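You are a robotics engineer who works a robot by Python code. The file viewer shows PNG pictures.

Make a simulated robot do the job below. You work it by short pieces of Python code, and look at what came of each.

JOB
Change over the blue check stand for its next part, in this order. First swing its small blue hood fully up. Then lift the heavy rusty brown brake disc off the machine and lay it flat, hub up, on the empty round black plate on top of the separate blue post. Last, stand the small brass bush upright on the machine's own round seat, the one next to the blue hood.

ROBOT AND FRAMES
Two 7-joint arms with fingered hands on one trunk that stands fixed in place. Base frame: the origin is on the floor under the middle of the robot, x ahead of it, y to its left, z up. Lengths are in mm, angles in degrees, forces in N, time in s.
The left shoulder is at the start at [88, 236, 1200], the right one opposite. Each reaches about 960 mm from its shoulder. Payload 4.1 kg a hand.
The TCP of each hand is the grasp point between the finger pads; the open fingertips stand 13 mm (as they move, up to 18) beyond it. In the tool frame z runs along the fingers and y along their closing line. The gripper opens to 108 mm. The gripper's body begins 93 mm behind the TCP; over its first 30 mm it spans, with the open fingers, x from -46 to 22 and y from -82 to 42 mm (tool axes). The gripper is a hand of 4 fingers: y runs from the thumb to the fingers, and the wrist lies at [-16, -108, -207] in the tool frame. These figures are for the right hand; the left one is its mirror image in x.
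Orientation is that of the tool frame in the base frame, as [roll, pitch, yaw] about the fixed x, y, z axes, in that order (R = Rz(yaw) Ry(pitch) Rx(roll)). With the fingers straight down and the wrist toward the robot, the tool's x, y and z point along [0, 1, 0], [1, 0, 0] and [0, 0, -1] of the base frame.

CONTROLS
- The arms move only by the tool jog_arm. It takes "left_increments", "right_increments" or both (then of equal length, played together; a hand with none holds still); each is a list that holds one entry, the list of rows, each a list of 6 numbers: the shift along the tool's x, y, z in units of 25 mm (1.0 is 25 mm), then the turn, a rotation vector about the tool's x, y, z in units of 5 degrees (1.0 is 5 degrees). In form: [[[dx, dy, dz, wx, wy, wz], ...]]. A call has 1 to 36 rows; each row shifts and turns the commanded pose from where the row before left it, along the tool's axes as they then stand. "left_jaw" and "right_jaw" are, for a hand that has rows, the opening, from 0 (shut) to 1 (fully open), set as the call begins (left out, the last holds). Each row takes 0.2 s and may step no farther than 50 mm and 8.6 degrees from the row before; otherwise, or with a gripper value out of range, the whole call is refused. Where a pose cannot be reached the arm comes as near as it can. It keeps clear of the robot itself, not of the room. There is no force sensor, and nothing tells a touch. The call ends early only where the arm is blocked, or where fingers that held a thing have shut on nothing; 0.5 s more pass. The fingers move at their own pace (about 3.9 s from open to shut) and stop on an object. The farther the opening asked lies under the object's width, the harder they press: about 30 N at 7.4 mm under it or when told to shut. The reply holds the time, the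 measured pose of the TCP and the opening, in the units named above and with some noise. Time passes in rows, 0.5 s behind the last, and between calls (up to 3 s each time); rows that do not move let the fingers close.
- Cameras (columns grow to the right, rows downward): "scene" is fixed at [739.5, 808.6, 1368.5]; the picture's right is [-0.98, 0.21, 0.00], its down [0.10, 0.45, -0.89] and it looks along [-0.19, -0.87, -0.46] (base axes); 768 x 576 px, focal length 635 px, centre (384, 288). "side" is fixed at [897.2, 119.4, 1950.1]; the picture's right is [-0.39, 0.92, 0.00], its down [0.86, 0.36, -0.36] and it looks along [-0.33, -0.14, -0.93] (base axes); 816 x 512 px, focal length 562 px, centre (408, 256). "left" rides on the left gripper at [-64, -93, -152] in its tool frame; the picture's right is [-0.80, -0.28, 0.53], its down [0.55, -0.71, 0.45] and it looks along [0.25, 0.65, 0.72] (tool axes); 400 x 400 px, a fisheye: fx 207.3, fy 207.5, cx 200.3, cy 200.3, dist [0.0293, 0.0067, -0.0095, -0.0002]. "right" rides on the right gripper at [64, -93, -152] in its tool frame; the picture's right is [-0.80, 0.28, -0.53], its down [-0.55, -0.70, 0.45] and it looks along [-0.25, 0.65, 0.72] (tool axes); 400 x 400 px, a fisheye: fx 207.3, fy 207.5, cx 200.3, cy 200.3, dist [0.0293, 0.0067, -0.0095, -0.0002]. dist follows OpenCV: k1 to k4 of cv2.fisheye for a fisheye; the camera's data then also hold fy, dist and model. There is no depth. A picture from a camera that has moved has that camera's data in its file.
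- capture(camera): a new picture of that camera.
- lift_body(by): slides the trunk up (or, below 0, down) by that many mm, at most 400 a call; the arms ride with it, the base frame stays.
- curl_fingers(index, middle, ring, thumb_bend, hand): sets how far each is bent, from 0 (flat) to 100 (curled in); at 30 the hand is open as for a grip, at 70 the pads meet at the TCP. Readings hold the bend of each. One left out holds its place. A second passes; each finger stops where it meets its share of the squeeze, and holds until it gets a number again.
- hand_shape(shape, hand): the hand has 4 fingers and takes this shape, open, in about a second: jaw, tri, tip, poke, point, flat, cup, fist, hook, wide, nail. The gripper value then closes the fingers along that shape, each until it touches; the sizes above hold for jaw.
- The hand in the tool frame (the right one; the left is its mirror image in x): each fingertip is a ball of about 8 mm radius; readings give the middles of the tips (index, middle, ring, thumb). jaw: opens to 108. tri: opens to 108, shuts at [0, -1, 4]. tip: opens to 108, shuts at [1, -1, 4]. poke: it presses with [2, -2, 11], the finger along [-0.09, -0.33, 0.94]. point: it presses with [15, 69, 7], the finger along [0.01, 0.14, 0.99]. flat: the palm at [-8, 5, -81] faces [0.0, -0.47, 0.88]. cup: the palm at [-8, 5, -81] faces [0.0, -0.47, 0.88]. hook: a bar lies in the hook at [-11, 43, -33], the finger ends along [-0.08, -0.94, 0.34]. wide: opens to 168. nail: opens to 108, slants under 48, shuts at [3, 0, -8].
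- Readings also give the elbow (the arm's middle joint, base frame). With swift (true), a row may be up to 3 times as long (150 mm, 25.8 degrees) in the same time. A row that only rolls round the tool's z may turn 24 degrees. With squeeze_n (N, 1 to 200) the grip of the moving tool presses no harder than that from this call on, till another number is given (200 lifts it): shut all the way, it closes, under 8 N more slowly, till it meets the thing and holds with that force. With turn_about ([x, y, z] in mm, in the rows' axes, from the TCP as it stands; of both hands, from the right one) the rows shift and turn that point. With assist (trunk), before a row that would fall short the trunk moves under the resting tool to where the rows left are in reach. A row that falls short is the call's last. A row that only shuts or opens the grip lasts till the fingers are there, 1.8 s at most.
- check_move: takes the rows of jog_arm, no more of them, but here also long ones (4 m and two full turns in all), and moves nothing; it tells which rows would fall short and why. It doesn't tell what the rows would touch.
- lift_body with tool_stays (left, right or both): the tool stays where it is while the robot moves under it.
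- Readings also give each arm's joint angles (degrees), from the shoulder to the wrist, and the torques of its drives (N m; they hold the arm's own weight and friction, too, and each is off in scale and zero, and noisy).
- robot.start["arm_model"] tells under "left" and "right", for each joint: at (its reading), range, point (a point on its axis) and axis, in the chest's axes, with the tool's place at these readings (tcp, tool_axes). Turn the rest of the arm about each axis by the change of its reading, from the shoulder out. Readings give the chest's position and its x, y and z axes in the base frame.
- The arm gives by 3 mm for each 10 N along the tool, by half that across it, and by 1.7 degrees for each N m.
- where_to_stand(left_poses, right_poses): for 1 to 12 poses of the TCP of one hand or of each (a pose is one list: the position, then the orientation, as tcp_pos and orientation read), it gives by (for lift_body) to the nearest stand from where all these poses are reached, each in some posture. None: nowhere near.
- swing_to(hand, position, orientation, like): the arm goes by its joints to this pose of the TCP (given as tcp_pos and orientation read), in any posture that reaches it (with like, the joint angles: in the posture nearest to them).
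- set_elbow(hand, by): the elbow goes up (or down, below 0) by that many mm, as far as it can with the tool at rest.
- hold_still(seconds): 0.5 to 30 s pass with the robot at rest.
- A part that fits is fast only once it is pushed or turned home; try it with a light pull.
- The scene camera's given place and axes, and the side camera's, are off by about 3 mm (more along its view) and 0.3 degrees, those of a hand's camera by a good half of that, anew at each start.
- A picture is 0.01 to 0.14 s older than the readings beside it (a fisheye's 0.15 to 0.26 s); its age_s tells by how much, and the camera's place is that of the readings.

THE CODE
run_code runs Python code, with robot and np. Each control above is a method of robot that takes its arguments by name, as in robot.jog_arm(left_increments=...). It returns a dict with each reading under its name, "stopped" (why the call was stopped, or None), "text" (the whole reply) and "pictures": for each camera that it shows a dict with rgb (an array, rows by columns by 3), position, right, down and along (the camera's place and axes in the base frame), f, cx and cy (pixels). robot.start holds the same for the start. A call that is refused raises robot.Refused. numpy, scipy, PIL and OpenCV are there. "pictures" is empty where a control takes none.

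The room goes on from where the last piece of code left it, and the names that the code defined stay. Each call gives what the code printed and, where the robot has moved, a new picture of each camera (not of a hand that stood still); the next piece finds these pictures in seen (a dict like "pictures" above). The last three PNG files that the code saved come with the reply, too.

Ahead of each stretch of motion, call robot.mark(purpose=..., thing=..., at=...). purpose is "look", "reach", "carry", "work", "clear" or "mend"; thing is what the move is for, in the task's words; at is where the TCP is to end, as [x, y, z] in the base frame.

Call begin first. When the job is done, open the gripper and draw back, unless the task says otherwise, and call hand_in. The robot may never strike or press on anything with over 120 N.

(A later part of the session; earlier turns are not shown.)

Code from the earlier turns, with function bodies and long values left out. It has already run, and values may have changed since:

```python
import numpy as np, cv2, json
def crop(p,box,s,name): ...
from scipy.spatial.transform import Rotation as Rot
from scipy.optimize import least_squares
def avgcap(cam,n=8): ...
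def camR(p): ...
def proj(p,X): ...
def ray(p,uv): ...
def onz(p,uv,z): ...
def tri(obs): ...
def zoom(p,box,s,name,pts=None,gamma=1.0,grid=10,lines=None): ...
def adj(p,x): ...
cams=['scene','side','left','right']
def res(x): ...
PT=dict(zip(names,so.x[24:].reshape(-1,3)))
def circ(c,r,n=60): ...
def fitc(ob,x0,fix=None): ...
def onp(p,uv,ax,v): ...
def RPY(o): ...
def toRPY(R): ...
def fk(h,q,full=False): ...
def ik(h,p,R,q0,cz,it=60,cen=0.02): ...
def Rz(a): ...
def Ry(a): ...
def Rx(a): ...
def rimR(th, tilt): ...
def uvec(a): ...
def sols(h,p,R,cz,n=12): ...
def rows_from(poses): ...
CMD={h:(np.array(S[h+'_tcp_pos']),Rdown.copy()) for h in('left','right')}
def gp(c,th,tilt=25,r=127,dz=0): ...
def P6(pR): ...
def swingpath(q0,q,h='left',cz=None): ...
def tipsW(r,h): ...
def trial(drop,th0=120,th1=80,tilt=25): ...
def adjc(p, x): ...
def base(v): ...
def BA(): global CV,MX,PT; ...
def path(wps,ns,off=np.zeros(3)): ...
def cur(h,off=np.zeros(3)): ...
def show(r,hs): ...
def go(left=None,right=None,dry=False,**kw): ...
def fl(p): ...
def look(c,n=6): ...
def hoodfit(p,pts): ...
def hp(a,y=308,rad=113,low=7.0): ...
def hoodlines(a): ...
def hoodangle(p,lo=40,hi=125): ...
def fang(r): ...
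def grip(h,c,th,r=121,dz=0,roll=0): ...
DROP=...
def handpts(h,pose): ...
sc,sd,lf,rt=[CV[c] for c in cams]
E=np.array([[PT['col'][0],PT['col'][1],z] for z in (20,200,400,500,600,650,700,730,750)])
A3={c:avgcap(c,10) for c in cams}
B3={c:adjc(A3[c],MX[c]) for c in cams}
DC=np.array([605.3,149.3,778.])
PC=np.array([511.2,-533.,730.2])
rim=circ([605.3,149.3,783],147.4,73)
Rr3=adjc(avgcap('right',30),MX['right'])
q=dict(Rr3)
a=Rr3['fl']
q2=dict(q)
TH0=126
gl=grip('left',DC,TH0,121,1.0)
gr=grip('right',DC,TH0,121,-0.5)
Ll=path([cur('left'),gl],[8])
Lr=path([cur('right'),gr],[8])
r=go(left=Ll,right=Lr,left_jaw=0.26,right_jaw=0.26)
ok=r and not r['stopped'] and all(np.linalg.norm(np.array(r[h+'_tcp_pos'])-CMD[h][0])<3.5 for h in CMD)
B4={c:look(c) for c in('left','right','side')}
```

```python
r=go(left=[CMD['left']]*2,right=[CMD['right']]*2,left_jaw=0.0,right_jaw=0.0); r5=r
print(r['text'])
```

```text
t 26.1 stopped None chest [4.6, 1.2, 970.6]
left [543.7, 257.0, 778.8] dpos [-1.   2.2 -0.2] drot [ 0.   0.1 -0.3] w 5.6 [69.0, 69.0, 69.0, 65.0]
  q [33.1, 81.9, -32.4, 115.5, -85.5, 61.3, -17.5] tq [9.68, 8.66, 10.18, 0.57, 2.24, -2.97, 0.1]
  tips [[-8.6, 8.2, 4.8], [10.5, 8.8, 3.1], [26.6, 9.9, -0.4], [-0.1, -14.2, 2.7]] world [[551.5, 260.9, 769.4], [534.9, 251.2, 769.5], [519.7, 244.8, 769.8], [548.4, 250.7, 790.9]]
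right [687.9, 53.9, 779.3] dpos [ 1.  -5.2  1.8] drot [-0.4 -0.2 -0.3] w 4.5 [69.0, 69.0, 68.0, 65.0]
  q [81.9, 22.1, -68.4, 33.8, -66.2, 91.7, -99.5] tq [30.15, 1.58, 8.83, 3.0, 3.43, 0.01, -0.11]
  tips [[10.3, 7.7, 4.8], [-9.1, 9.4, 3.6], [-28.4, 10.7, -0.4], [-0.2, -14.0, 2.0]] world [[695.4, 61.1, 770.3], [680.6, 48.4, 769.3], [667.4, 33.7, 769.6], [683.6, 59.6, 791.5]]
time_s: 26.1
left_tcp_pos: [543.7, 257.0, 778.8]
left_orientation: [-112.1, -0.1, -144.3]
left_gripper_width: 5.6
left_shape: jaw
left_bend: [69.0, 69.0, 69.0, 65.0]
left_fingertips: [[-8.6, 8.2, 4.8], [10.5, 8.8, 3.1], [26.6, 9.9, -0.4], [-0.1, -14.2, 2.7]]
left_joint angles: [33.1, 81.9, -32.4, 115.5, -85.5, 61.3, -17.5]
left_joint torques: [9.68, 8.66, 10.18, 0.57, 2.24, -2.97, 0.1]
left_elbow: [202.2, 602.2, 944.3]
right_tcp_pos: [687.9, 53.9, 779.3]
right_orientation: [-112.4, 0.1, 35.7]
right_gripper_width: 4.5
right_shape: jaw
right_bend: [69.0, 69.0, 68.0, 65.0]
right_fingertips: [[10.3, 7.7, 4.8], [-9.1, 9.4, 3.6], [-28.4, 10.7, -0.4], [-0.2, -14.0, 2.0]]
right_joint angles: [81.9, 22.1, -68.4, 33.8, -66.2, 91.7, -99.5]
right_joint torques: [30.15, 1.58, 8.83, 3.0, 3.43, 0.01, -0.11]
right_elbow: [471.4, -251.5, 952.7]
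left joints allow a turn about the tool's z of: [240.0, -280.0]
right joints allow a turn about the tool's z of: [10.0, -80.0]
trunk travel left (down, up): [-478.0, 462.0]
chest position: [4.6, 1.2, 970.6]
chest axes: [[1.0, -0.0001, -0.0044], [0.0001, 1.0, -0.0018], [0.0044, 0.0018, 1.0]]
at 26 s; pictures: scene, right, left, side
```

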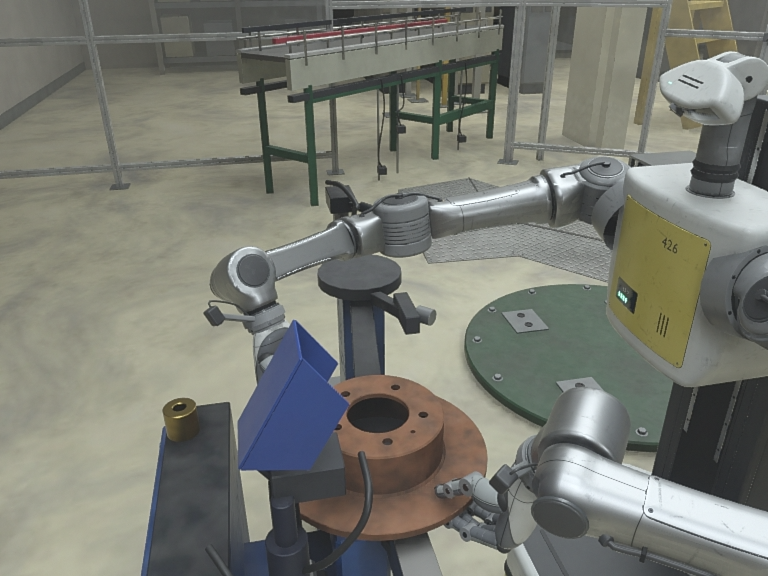

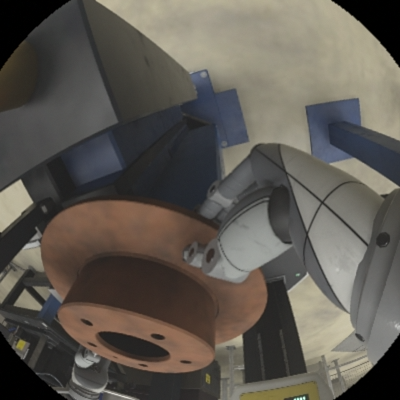

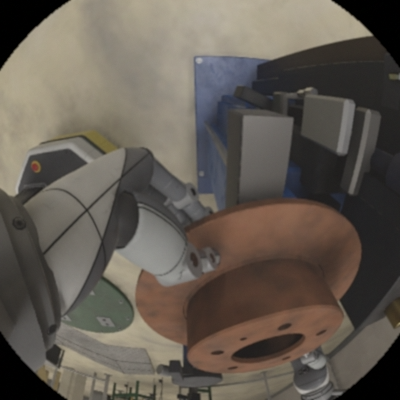

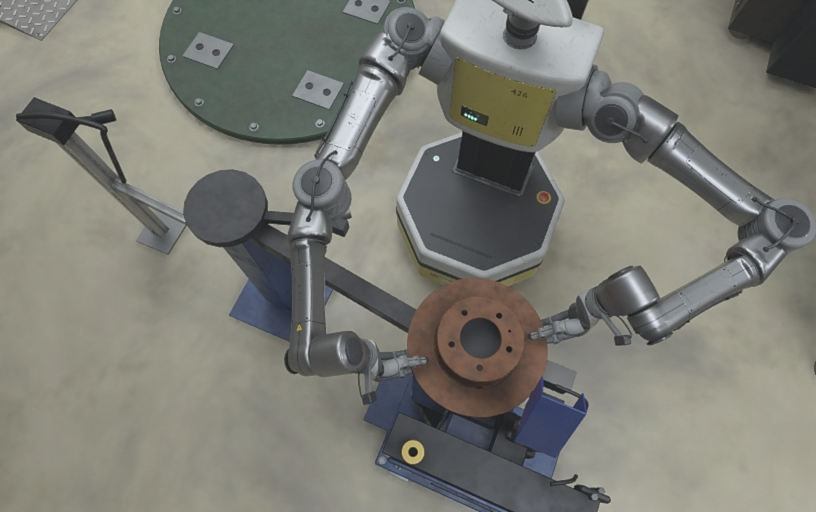

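```python
# the pair of hands as one rigid frame
REL={h:(Rz(-TH0)@(CMD[h][0]-DC),Rz(-TH0)@CMD[h][1]) for h in CMD}
OBJ=(DC.copy(),Rz(TH0))
def both(L,dry=False,**kw):
    global OBJ
    a={h:[CMD[h]]+[(p+R@REL[h][0],R@REL[h][1]) for p,R in L[1:]] for h in CMD}
    r=go(**a,dry=dry,**kw)
    if r: OBJ=L[-1]
    return r
robot.mark(purpose='carry',thing='heavy rusty brown brake disc',at=fl(grip('left',PC,82)[0]))
r=both(path([OBJ,(DC+[0,0,26],Rz(TH0))],[7])); r6=r
B6={c:look(c) for c in cams}
zoom(B6['scene'],(280,340,540,570),4,'a.png',gamma=0.7)
zoom(B6['side'],(370,260,590,430),5,'b.png',gamma=0.8)
def wrench(h,ra,rb):
    P_,T_,pts,axs=fk(h,rb[h+'_joint angles'],True); J=np.vstack([np.cross(axs,P_-pts).T/1000,axs.T])
    dt=np.array(rb[h+'_joint torques'])-ra[h+'_joint torques']
    return np.linalg.lstsq(J[:3].T,dt,rcond=None)[0]
for h in CMD: print(h,wrench(h,r5,r6))
```

```text
t 28.0 stopped None chest [9.8, 2.9, 971.1]
left [543.9, 254.8, 802.0] dpos [-0.8 -0.  -3. ] drot [ 0.1  0.2 -0.5] w 5.7 [62.0, 62.0, 60.0, 68.0]
  q [34.9, 83.4, -30.9, 116.6, -83.5, 63.1, -16.4] tq [16.06, 11.35, 18.01, -0.23, 4.94, -5.37, 0.07]
  tips [[-10.8, 13.7, 6.6], [9.6, 16.9, 6.3], [28.2, 19.9, 2.7], [-2.6, -5.0, 0.4]] world [[553.2, 260.3, 786.8], [535.7, 249.7, 784.0], [518.0, 242.5, 782.6], [547.3, 254.5, 806.5]]
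right [688.5, 54.8, 800.6] dpos [ 1.6 -4.3 -2.9] drot [-0.1  0.1  0.3] w 5.5 [62.0, 61.0, 59.0, 68.0]
  q [83.2, 23.6, -67.7, 36.3, -65.7, 92.9, -97.8] tq [43.82, 8.17, 18.12, 3.26, 7.83, 0.31, 0.04]
  tips [[9.6, 14.8, 6.5], [-9.3, 17.0, 6.8], [-27.6, 21.0, 2.7], [1.4, -4.4, 0.6]] world [[695.9, 60.9, 784.4], [681.0, 49.2, 782.3], [669.4, 34.1, 780.2], [688.3, 57.4, 804.5]]
left [-2.   3.3 17.8]
right [ 0.5 -4.7 25.4]
at 28 s; pictures: scene, right, left, side, a.png, b.png
```

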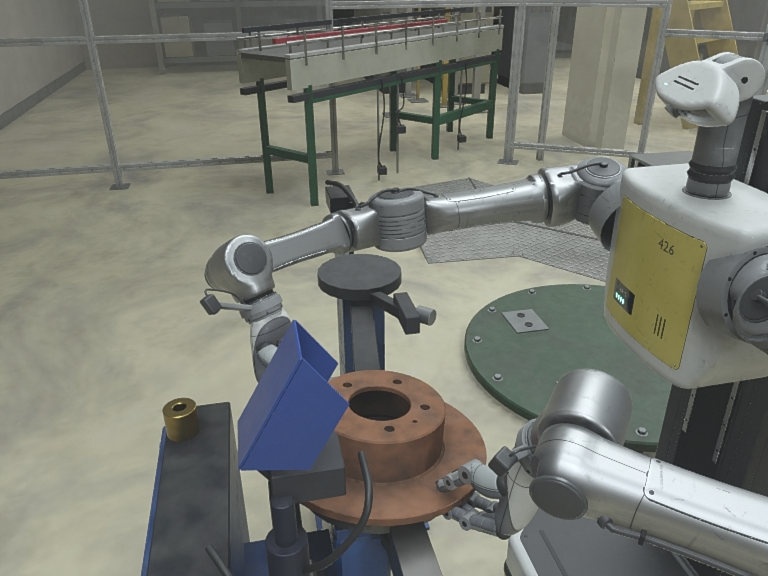

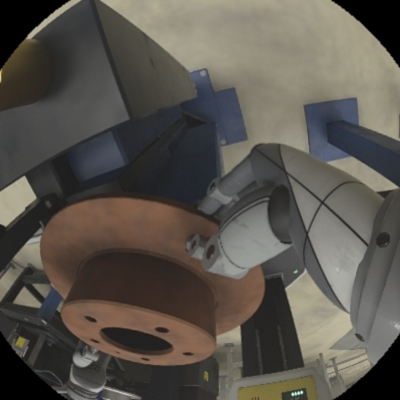

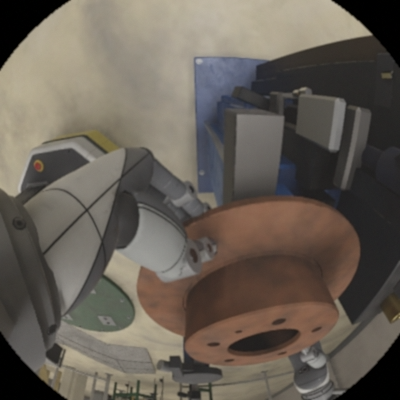

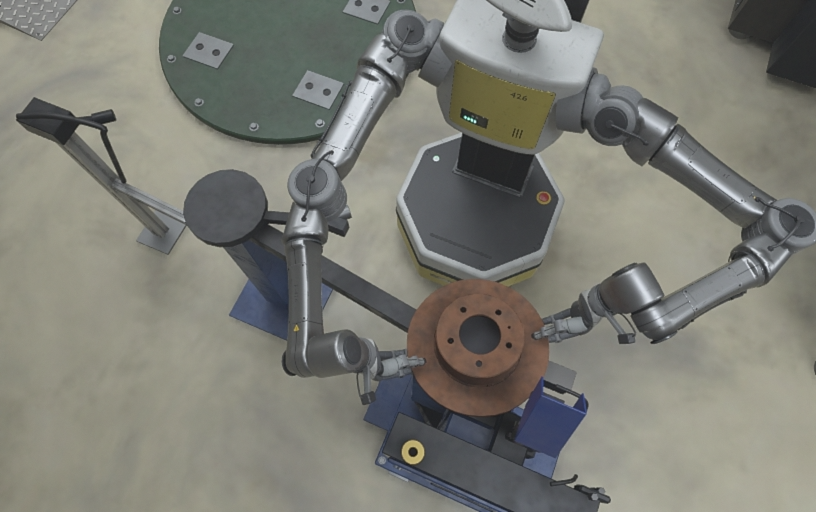

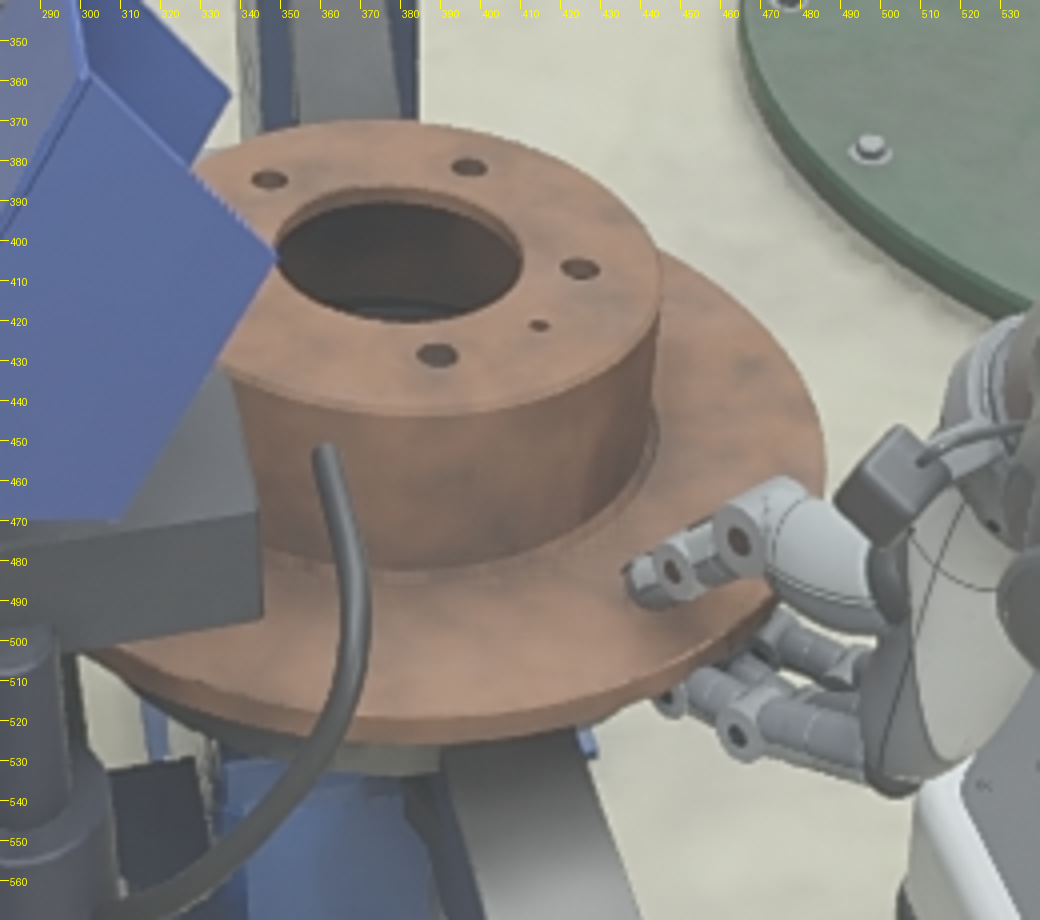

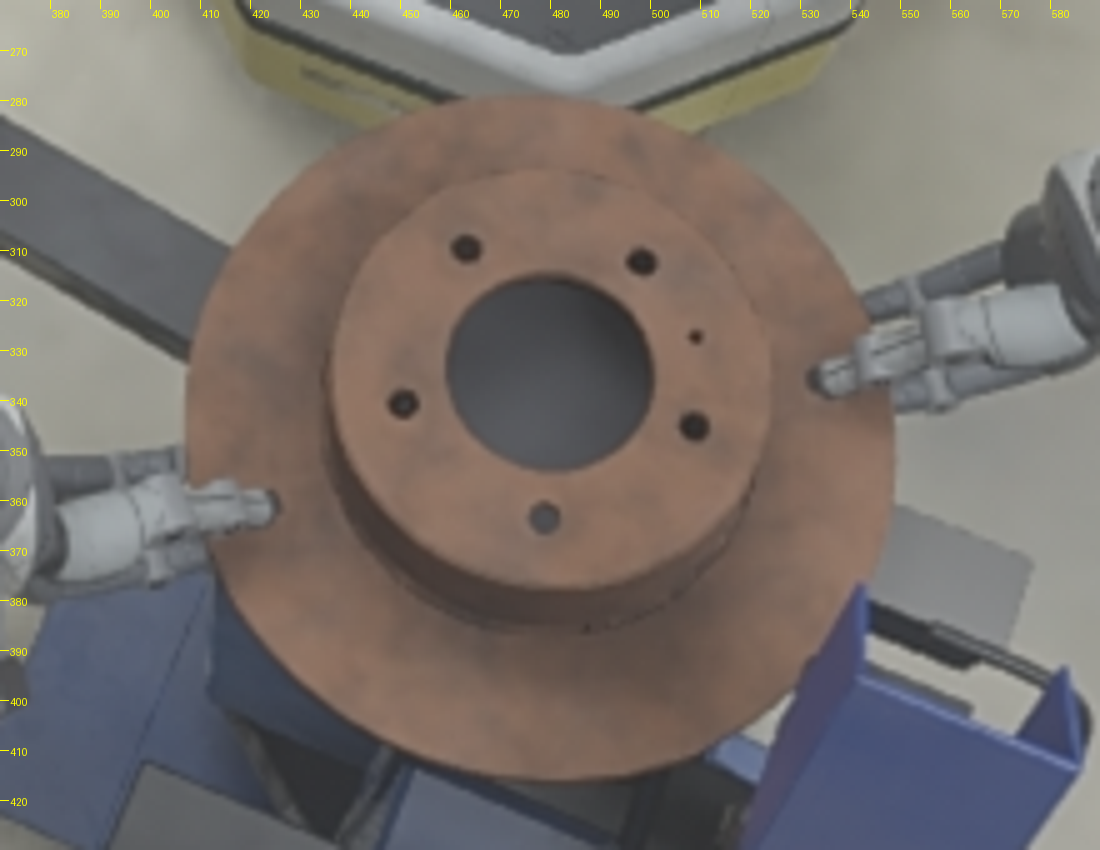

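```python
D0=np.array([605.4,149.3,775.5])
HL=np.array([PT[n]-D0 for n in('h1','h2','h3','h4','h5','hs')])
def blob(p,uv,w):
    a=p['fl'][...,0]; u,v=uv
    for it in range(5):
        x0,y0=int(round(u-w)),int(round(v-w))
        if x0<0 or y0<0 or x0+2*w>=a.shape[1] or y0+2*w>=a.shape[0]: return None
        s=a[y0:y0+2*w,x0:x0+2*w]; b=np.r_[s[0],s[-1],s[:,0],s[:,-1]]; bg=np.median(b)
        wt=np.clip((bg-s)/(bg-s.min()+1e-6)-0.35,0,0.4)
        yy,xx=np.mgrid[:2*w,:2*w]; u=x0+.5+(wt*xx).sum()/wt.sum(); v=y0+.5+(wt*yy).sum()/wt.sum()
    c=p['fl'][y0:y0+2*w,x0:x0+2*w]; e=np.r_[c[0],c[-1],c[:,0],c[:,-1]]
    if bg-s.min()<25 or np.mean(e[:,0]>1.25*e[:,2])<0.9: return None
    return np.array([u,v])
def discfit(B,p0,R0,use=('scene','side')):
    x=np.r_[p0,0,0,0]
    def pose(x): return x[:3],Rot.from_rotvec(np.radians(x[3:])).as_matrix()@R0
    for rep in range(2):
        p,R=pose(x); ob=[]
        for c in use:
            for i,uv in enumerate(proj(B[c],p+HL@R.T)):
                b=blob(B[c],uv,(7 if c=='scene' else 6) if i<5 else 4)
                if b is not None and np.linalg.norm(b-uv)<(7 if rep==0 else 2.5): ob.append((c,i,b))
        def f(x):
            p,R=pose(x); return np.concatenate([proj(B[c],p+R@HL[i])[0]-b for c,i,b in ob])
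        s=least_squares(f,x,loss='soft_l1'); x=s.x
    p,R=pose(x); n=R[:,2]
    print('disc',p,'tilt',np.degrees(np.arccos(n[2])).round(1),'toward',np.degrees(np.arctan2(n[1],n[0])).round(0),'n obs',[(c,i) for c,i,b in ob],'rms',np.sqrt(np.mean(s.fun**2)).round(2))
    return p,R
dp,dR=discfit(B6,D0+[0,0,14],Rot.from_rotvec(np.radians(-6.5)*uvec(126)).as_matrix())
for uv in [(322,517),(345,525),(370,533.5),(388,532.5),(350,531)]:
    print(uv,[(z,np.linalg.norm(onz(B6['scene'],uv,z)[:2]-D0[:2]).round(1)) for z in(775,760,750)])
```

```text
disc [607.4 149.9 787.4] tilt 5.9 toward -139.0 n obs [('scene', 0), ('scene', 1), ('scene', 2), ('scene', 3), ('scene', 5), ('side', 0), ('side', 1), ('side', 2), ('side', 3), ('side', 4), ('side', 5)] rms 0.11
(322, 517) [(775, np.float64(131.4)), (760, np.float64(120.6)), (750, np.float64(113.9))]
(345, 525) [(775, np.float64(131.1)), (760, np.float64(118.4)), (750, np.float64(110.1))]
(370, 533.5) [(775, np.float64(138.4)), (760, np.float64(125.0)), (750, np.float64(116.1))]
(388, 532.5) [(775, np.float64(137.3)), (760, np.float64(123.9)), (750, np.float64(114.9))]
(350, 531) [(775, np.float64(138.1)), (760, np.float64(125.3)), (750, np.float64(116.8))]
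at 28 s; pictures: none, as the robot has not moved
```

```python
# put the pair's frame at the disc's bottom centre
OBJ=(dp.copy(),Rz(TH0)); REL={h:(OBJ[1].T@(CMD[h][0]-OBJ[0]),OBJ[1].T@CMD[h][1]) for h in CMD}
r=both(path([OBJ,(OBJ[0]+[0,0,7],Rz(TH0)@Rx(6))],[7])); r7=r
B7={c:look(c) for c in('scene','side')}
dp,dR=discfit(B7,dp+[0,0,7],Rot.from_rotvec(np.radians(3)*uvec(126)).as_matrix()@dR)
for h in CMD: print(h,wrench(h,r5,r7))
zoom(B7['scene'],(280,340,540,570),4,'a.png',gamma=0.7)
```

```text
t 29.9 stopped None chest [10.5, 3.5, 970.8]
left [546.6, 258.5, 805.0] dpos [ 0.5  2.6 -5.8] drot [0.3 0.3 0.2] w 5.8 [62.0, 61.0, 59.0, 67.0]
  q [35.2, 82.2, -30.8, 113.0, -77.7, 65.9, -18.1] tq [16.94, 11.18, 18.77, 0.23, 6.16, -5.05, -0.16]
  tips [[-10.8, 13.7, 6.6], [9.6, 16.9, 6.3], [26.8, 20.5, 1.9], [-2.6, -5.0, 0.4]] world [[554.5, 263.2, 788.8], [537.0, 252.2, 788.1], [519.8, 246.4, 788.3], [550.4, 258.5, 809.2]]
right [692.3, 57.9, 804.2] dpos [ 4.  -2.1 -5.1] drot [0.2 0.2 0.1] w 5.9 [62.0, 61.0, 59.0, 68.0]
  q [86.4, 17.8, -69.8, 23.4, -64.8, 100.3, -100.7] tq [46.8, 8.93, 14.8, 2.48, 7.98, 1.66, -0.18]
  tips [[9.9, 15.0, 6.2], [-9.3, 17.0, 6.8], [-26.7, 22.1, 1.7], [1.4, -4.4, 0.6]] world [[698.8, 62.9, 787.0], [683.3, 51.3, 787.0], [672.9, 35.6, 785.9], [692.5, 60.7, 807.9]]
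disc [608.6 151.7 792.4] tilt 1.1 toward -125.0 n obs [('scene', 1), ('scene', 2), ('scene', 3), ('scene', 5), ('side', 0), ('side', 1), ('side', 2), ('side', 3), ('side', 4), ('side', 5)] rms 0.08
left [-3.3  2.7 20. ]
right [ 0.  -5.5 28.1]
at 30 s; pictures: scene, right, left, side, a.png
```

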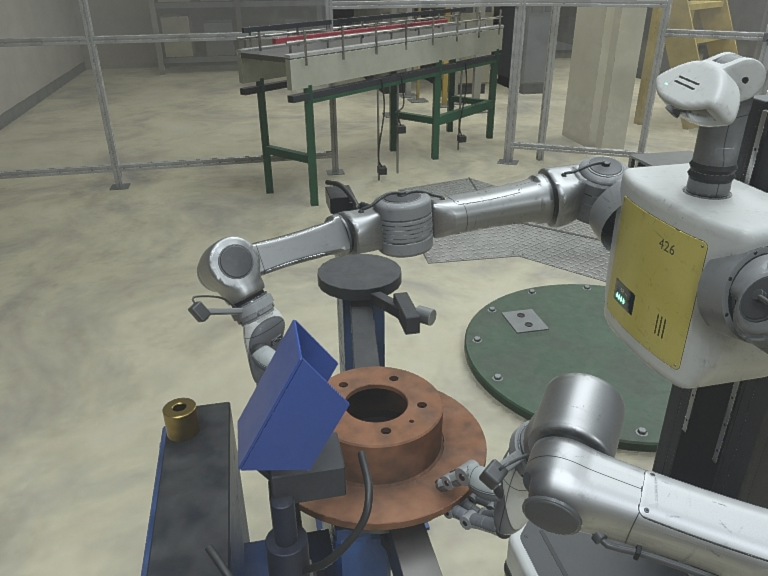

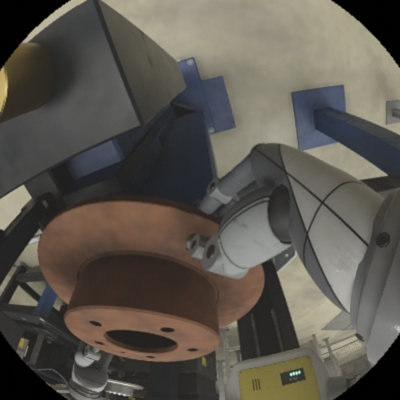

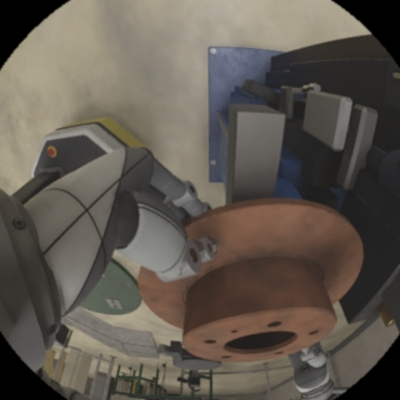

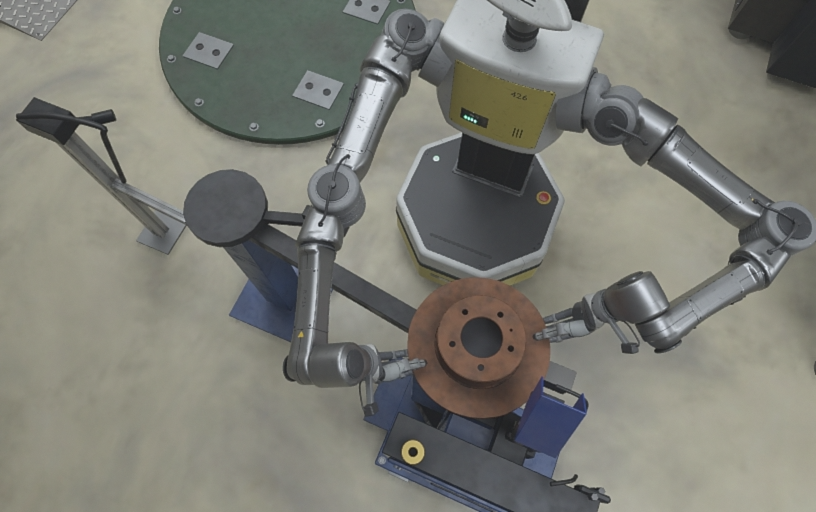

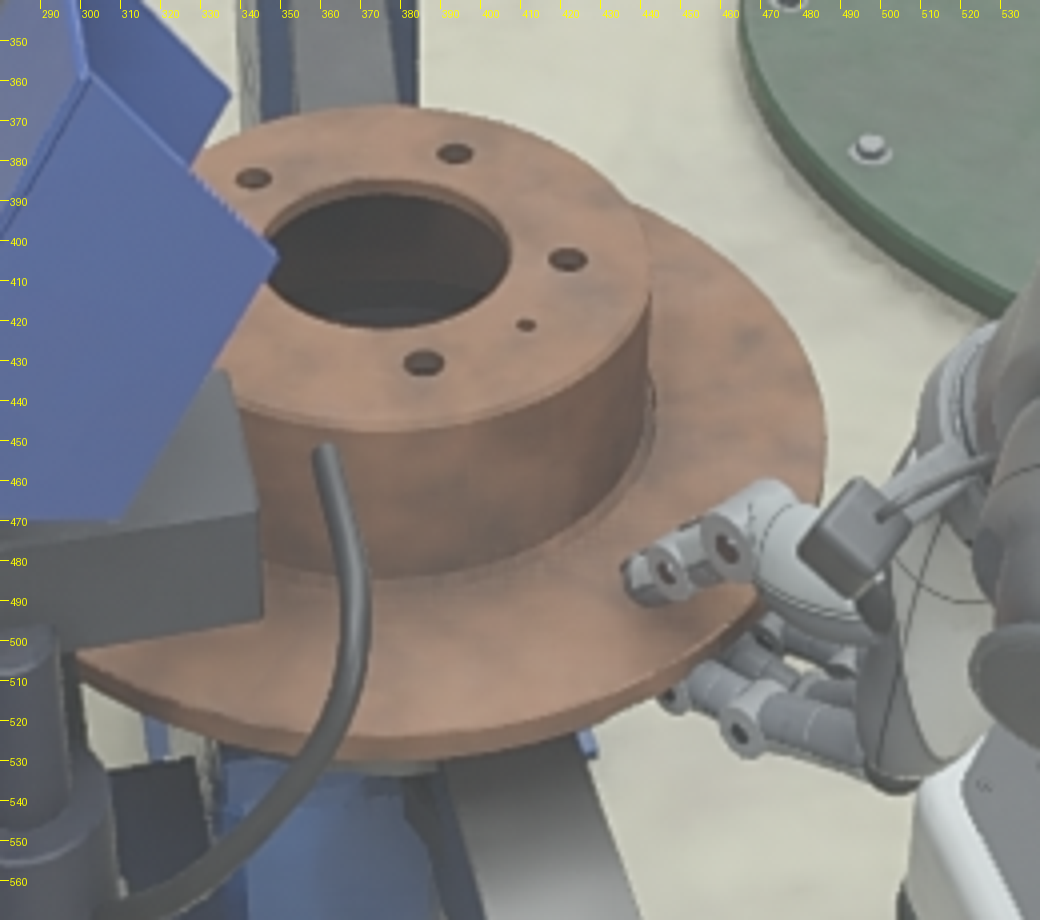

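```python
print('link',tri([(sc,(370.5,293.5)),(sd,(263,220))]),tri([(sc,(380,291.5)),(sd,(268,211))]))
for z in (710,720,730,740): print(z,onz(sd,(267,220.2),z),onz(sd,(285,221),z),onz(sd,(310,222.5),z),'|',onz(sc,(370.5,293.5),z),onz(sc,(385,302),z),onz(sc,(397,309),z))
def carry(th1,end=None):
    p0=OBJ[0]; e=np.array([PC[0]-1.2,PC[1]-1.8,772.]) if end is None else end
    Rr=lambda th: Rz(th)@Rx(6.8)
    W=[OBJ,(p0+[-5,-10,32],Rr(123)),(p0+(e-p0)*.2+[-8,0,40],Rr(114)),(p0+(e-p0)*.8+[-4,0,38],Rr(th1+8)),(e+[1,14,16],Rr(th1+.5)),(e,Rr(th1))]
    return path(W,[5,7,13,7,4])
for th1 in (76,78,80,83):
    print(th1); L=carry(th1); both(L,dry=True)
    for h in CMD:
        qq=r7[h+'_joint angles']
        for p,R in L[::4]: qq,e,m,pts=ik(h,p+R@REL[h][0],R@REL[h][1],qq,971,it=15,cen=0.005)
        print(h,qq,round(e,1))
X=np.array([p for p,R in L]); print(np.linalg.norm(np.diff(X,axis=0),axis=1)); print(np.linalg.norm(np.diff(X,2,axis=0),axis=1).max()/0.04)
```

```text
link (array([ 505.2, -433.3,  714.1]), [[-0.5, 0.2], [0.2, -0.4]]) (array([ 482.2, -431.8,  717.9]), [[0.2, -0.1], [-0.1, 0.2]])
710 [ 501.8 -425.8  710. ] [ 486.5 -384.6  710. ] [ 466.3 -326.9  710. ] | [ 502.6 -441.6  710. ] [ 479.1 -394.8  710. ] [ 460.6 -358.   710. ]
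720 [ 505.  -421.5  720. ] [ 489.9 -380.5  720. ] [ 469.8 -323.3  720. ] | [ 506.1 -422.7  720. ] [ 483.  -376.6  720. ] [ 464.7 -340.4  720. ]
730 [ 508.2 -417.1  730. ] [ 493.2 -376.5  730. ] [ 473.2 -319.8  730. ] | [ 509.6 -403.8  730. ] [ 486.9 -358.4  730. ] [ 468.9 -322.7  730. ]
740 [ 511.4 -412.7  740. ] [ 496.5 -372.5  740. ] [ 476.7 -316.2  740. ] | [ 513.1 -384.9  740. ] [ 490.8 -340.2  740. ] [ 473.1 -305.1  740. ]
76
left 36 max step 36.05330751150773 2.704806214755347
right 36 max step 39.11584983978115 2.704806214755348
left hand would fall short: row 32, 33, 34, 35 (row 32: the arm would meet the robot's body; short by 10.0 mm and 0.0 degrees; no clear posture reaches the last pose from here; with assist the robot looks for a place from which the rows are in reach)
left fingertips at the last pose, as now bent (base frame): [[561.0, -423.0, 771.0], [542.0, -418.0, 770.0], [526.0, -408.0, 770.0], [555.0, -423.0, 792.0]]
right fingertips at the last pose, as now bent (base frame): [[500.0, -657.0, 770.0], [481.0, -652.0, 770.0], [462.0, -654.0, 770.0], [495.0, -654.0, 791.0]]
left [ 95.5 -19.7 -57.5   8.7 -75.6  76.5 -61.5] 0.0
right [  44.7   89.8  -67.    39.6  -43.2   98.5 -116.4] 0.0
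78
left 36 max step 35.96979846783046 2.489987875418023
right 36 max step 38.97243324942311 2.489987875418021
left hand would fall short: row 33, 34, 35 (row 33: the arm would meet the robot's body; short by 7.0 mm and 0.0 degrees; no clear posture reaches the last pose from here; it does with the tool turned by [-29.0, 6.0, 4.0] degrees about the base axes; with assist the robot looks for a place from which the rows are in reach)
left fingertips at the last pose, as now bent (base frame): [[558.0, -421.0, 771.0], [538.0, -417.0, 771.0], [522.0, -407.0, 771.0], [551.0, -421.0, 792.0]]
right fingertips at the last pose, as now bent (base frame): [[504.0, -658.0, 770.0], [485.0, -654.0, 770.0], [466.0, -656.0, 770.0], [499.0, -655.0, 791.0]]
left [ 92.7 -15.9 -58.6  19.  -78.   74.4 -53.8] 0.0
right [  46.9   87.8  -67.9   36.   -45.1  100.8 -118.8] 0.0
80
left 36 max step 35.90816273440209 2.276773364624753
right 36 max step 38.821076832720664 2.2767733646247517
left hand would fall short: row 34, 35 (row 34: the arm would meet the robot's body; short by 7.0 mm and 0.0 degrees; no clear posture reaches the last pose from here; it does with the tool turned by [-29.0, 5.0, 4.0] degrees about the base axes; with assist the robot looks for a place from which the rows are in reach)
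left fingertips at the last pose, as now bent (base frame): [[554.0, -420.0, 771.0], [534.0, -416.0, 770.0], [517.0, -407.0, 771.0], [547.0, -420.0, 792.0]]
right fingertips at the last pose, as now bent (base frame): [[508.0, -658.0, 770.0], [490.0, -654.0, 771.0], [471.0, -657.0, 770.0], [503.0, -655.0, 791.0]]
left [ 91.2 -13.7 -59.3  25.4 -79.8  72.8 -48. ] 0.0
right [  49.2   85.7  -68.9   32.1  -47.   103.2 -121.4] 0.0
83
left 36 max step 35.85602768778391 1.9605499013416856
right 36 max step 38.579947129525635 1.960549901341684
every row is in reach
left fingertips at the last pose, as now bent (base frame): [[547.0, -418.0, 771.0], [527.0, -415.0, 770.0], [510.0, -407.0, 771.0], [541.0, -418.0, 792.0]]
right fingertips at the last pose, as now bent (base frame): [[515.0, -657.0, 771.0], [496.0, -655.0, 771.0], [477.0, -659.0, 770.0], [510.0, -655.0, 791.0]]
left [ 89.6 -11.3 -60.   32.7 -82.2  70.7 -40.5] 0.0
right [  52.6   82.2  -70.7   25.5  -49.7  106.7 -125.9] 0.0
[ 3.2  7.8  9.5  8.6  5.3  7.1 13.  17.6 21.  23.1 23.9 23.4 24.8 28.4 31.4 33.7 35.3 36.3 36.6 36.2 35.2 33.5 31.1 28.  24.3 22.6 22.7 21.8 20.
 17.3 13.7  9.2  7.1  6.9  5.3  2.1]
148.39444155553983
at 30 s; pictures: scene, side
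```

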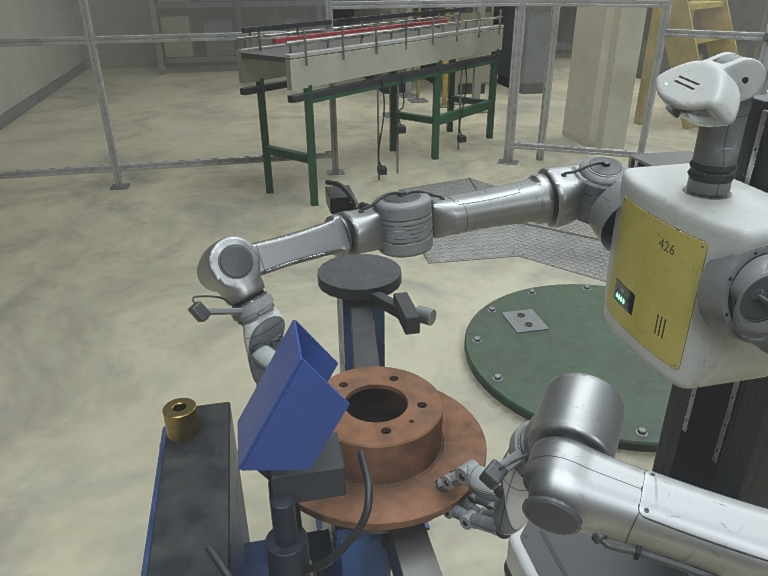

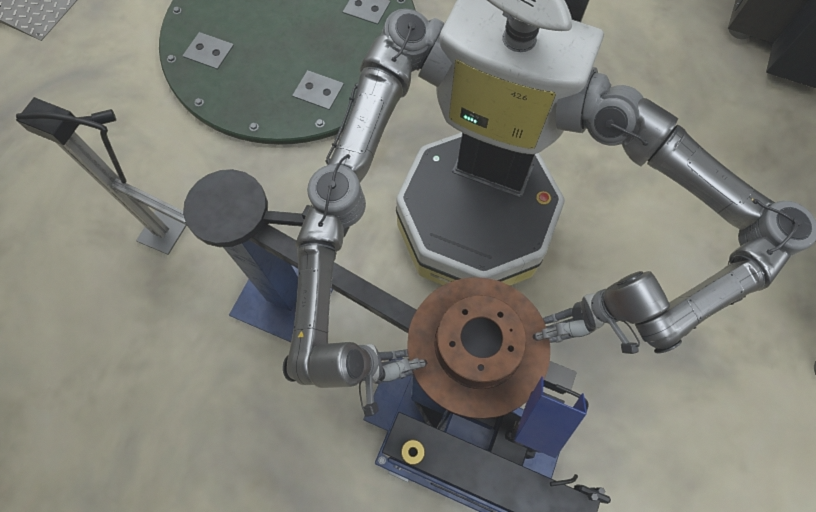

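```python
def chk(L,extra=None):
    a={h:[CMD[h]]+[(p+R@REL[h][0],R@REL[h][1]) for p,R in L[1:]] for h in CMD}
    if extra:
        for h in a: a[h]+=extra[h]
    c=robot.check_move(**{h+'_increments':[rows_from(a[h])] for h in a})
    return [c.get(h+' hand would fall short','ok')[:95] for h in a]
def linkclear(p,R):
    P_=p+R@REL['left'][0]; T_=R@REL['left'][1]; t=P_+T_@[27,20,2]
    return (t[:2]-[505,-421.5])@[0.938,0.346]-8
for th1 in (78,80,82,84):
  for roll in (6.8,3.5):
    e=np.array([PC[0]+1,PC[1]+3,770.]); p0=OBJ[0]
    L=[OBJ,(p0+[-5,-10,32],Rz(123)@Rx(6.8)),(p0+(e-p0)*.2+[-8,0,40],Rz(114)@Rx(6.8)),(p0+(e-p0)*.8+[-4,0,38],Rz(th1+8)@Rx(6.8)),(e,Rz(th1)@Rx(roll)),(e-[0,0,38],Rz(th1)@Rx(roll)),(e-[0,0,59],Rz(th1))]
    ex={h:[grip(h,[e[0],e[1],728],th1,160)] for h in CMD}
    print(th1,roll,'link',round(linkclear(*L[-2]),1),chk(L,ex))
```

```text
78 6.8 link 15.5 ["row 4, 5 (row 4: the arm would meet the robot's body; short by 12.0 mm and 1.0 degrees; the las", 'ok']
78 3.5 link 15.5 ["row 4, 5 (row 4: the arm would meet the robot's body; short by 5.0 mm and 0.0 degrees; the last", 'ok']
80 6.8 link 11.4 ["row 4, 5 (row 4: the arm would meet the robot's body; short by 5.0 mm and 0.0 degrees; the last", 'ok']
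80 3.5 link 11.4 ['ok', 'ok']
82 6.8 link 7.3 ['ok', 'ok']
82 3.5 link 7.3 ['ok', 'ok']
84 6.8 link 3.0 ['ok', 'ok']
84 3.5 link 3.1 ['ok', 'ok']
at 30 s; pictures: scene, side
```

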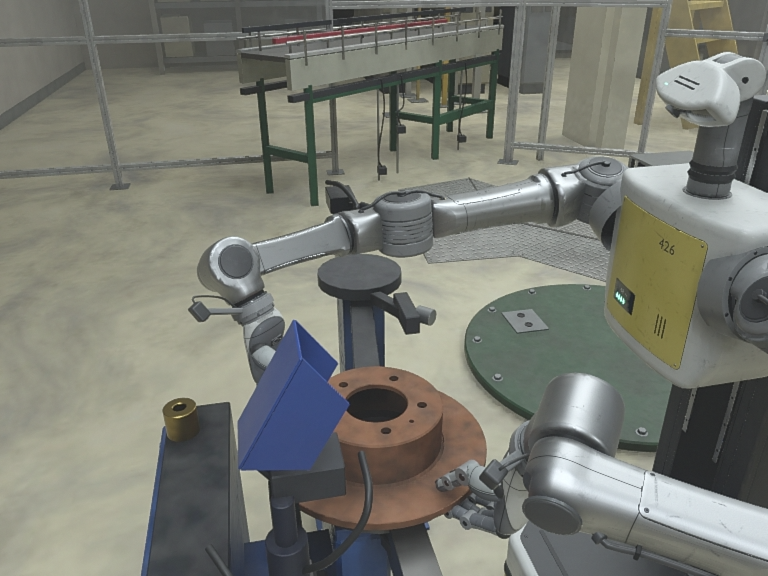

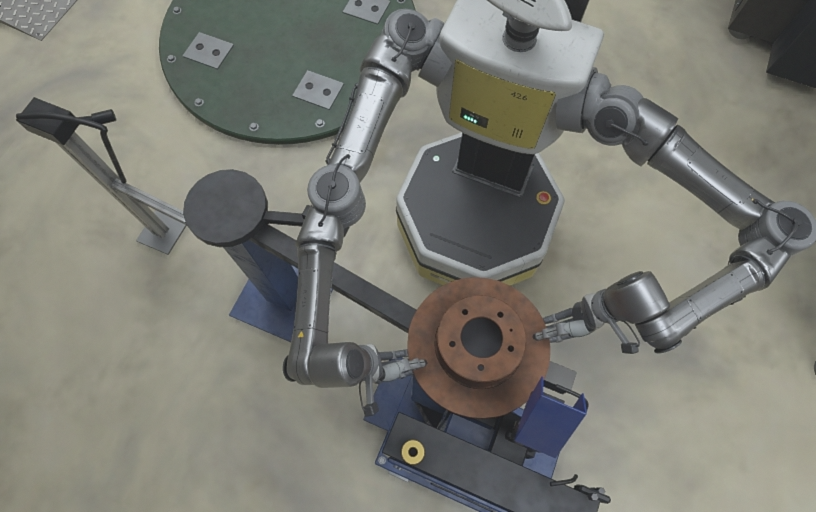

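```python
TH1=82; p0=OBJ[0]; e=np.array([PC[0],PC[1]+3,766.])
Rr=lambda th,ro=6.8: Rz(th)@Rx(ro)
W=[OBJ,(p0+[-5,-12,33],Rr(123)),(p0+(e-p0)*.2+[-8,0,42],Rr(114)),(p0+(e-p0)*.8+[-4,0,42],Rr(TH1+8)),(e+[1,16,18],Rr(TH1+.7,6.2)),(e,Rr(TH1,5.8))]
L=path(W,[5,6,14,7,4])
r=both(L); r8=r
B8={c:look(c) for c in cams}
dp,dR=discfit(B8,e+[1,0,-3],Rz(TH1-TH0))
zoom(B8['scene'],(270,170,470,350),5,'a.png',gamma=0.7)
zoom(B8['side'],(110,100,360,300),4,'b.png',gamma=0.7)
zoom(B8['left'],(110,90,310,290),5,'c.png',gamma=0.6)
```

```text
t 37.7 stopped None chest [7.1, -9.3, 970.9]
left [543.5, -413.8, 775.8] dpos [ 2.8 -2.6 -6.6] drot [ 0.4 -0.3 -0.3] w 6.1 [62.0, 61.0, 59.0, 68.0]
  q [91.8, -7.4, -71.4, 37.9, -71.5, 65.4, -40.7] tq [23.56, 6.39, 16.66, 2.72, 8.06, -4.04, -0.11]
  tips [[-10.8, 13.7, 6.6], [9.6, 16.9, 6.3], [27.0, 21.8, 2.4], [-2.5, -4.0, 0.1]] world [[552.5, -416.0, 759.6], [532.4, -411.6, 758.8], [515.8, -403.6, 757.5], [546.1, -415.8, 779.2]]
right [507.8, -658.2, 776.0] dpos [ 1.  -7.4 -4.9] drot [0.2 0.2 0.1] w 6.2 [62.0, 60.0, 58.0, 68.0]
  q [46.0, 85.9, -61.9, 33.9, -50.7, 103.0, -122.0] tq [26.0, 28.27, 15.86, -1.26, 7.16, 3.65, -0.15]
  tips [[9.9, 15.0, 6.2], [-9.1, 18.4, 6.7], [-27.5, 23.3, 1.7], [1.4, -4.4, 0.6]] world [[515.9, -659.1, 758.8], [496.7, -657.3, 757.5], [477.4, -661.1, 756.7], [509.9, -656.3, 779.7]]
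disc [ 510.3 -540.1  752.9] tilt 1.9 toward -169.0 n obs [('side', 0), ('side', 1), ('side', 2), ('side', 3), ('side', 4), ('side', 5)] rms 0.17
at 38 s; pictures: scene, right, left, side, a.png, b.png, c.png
```

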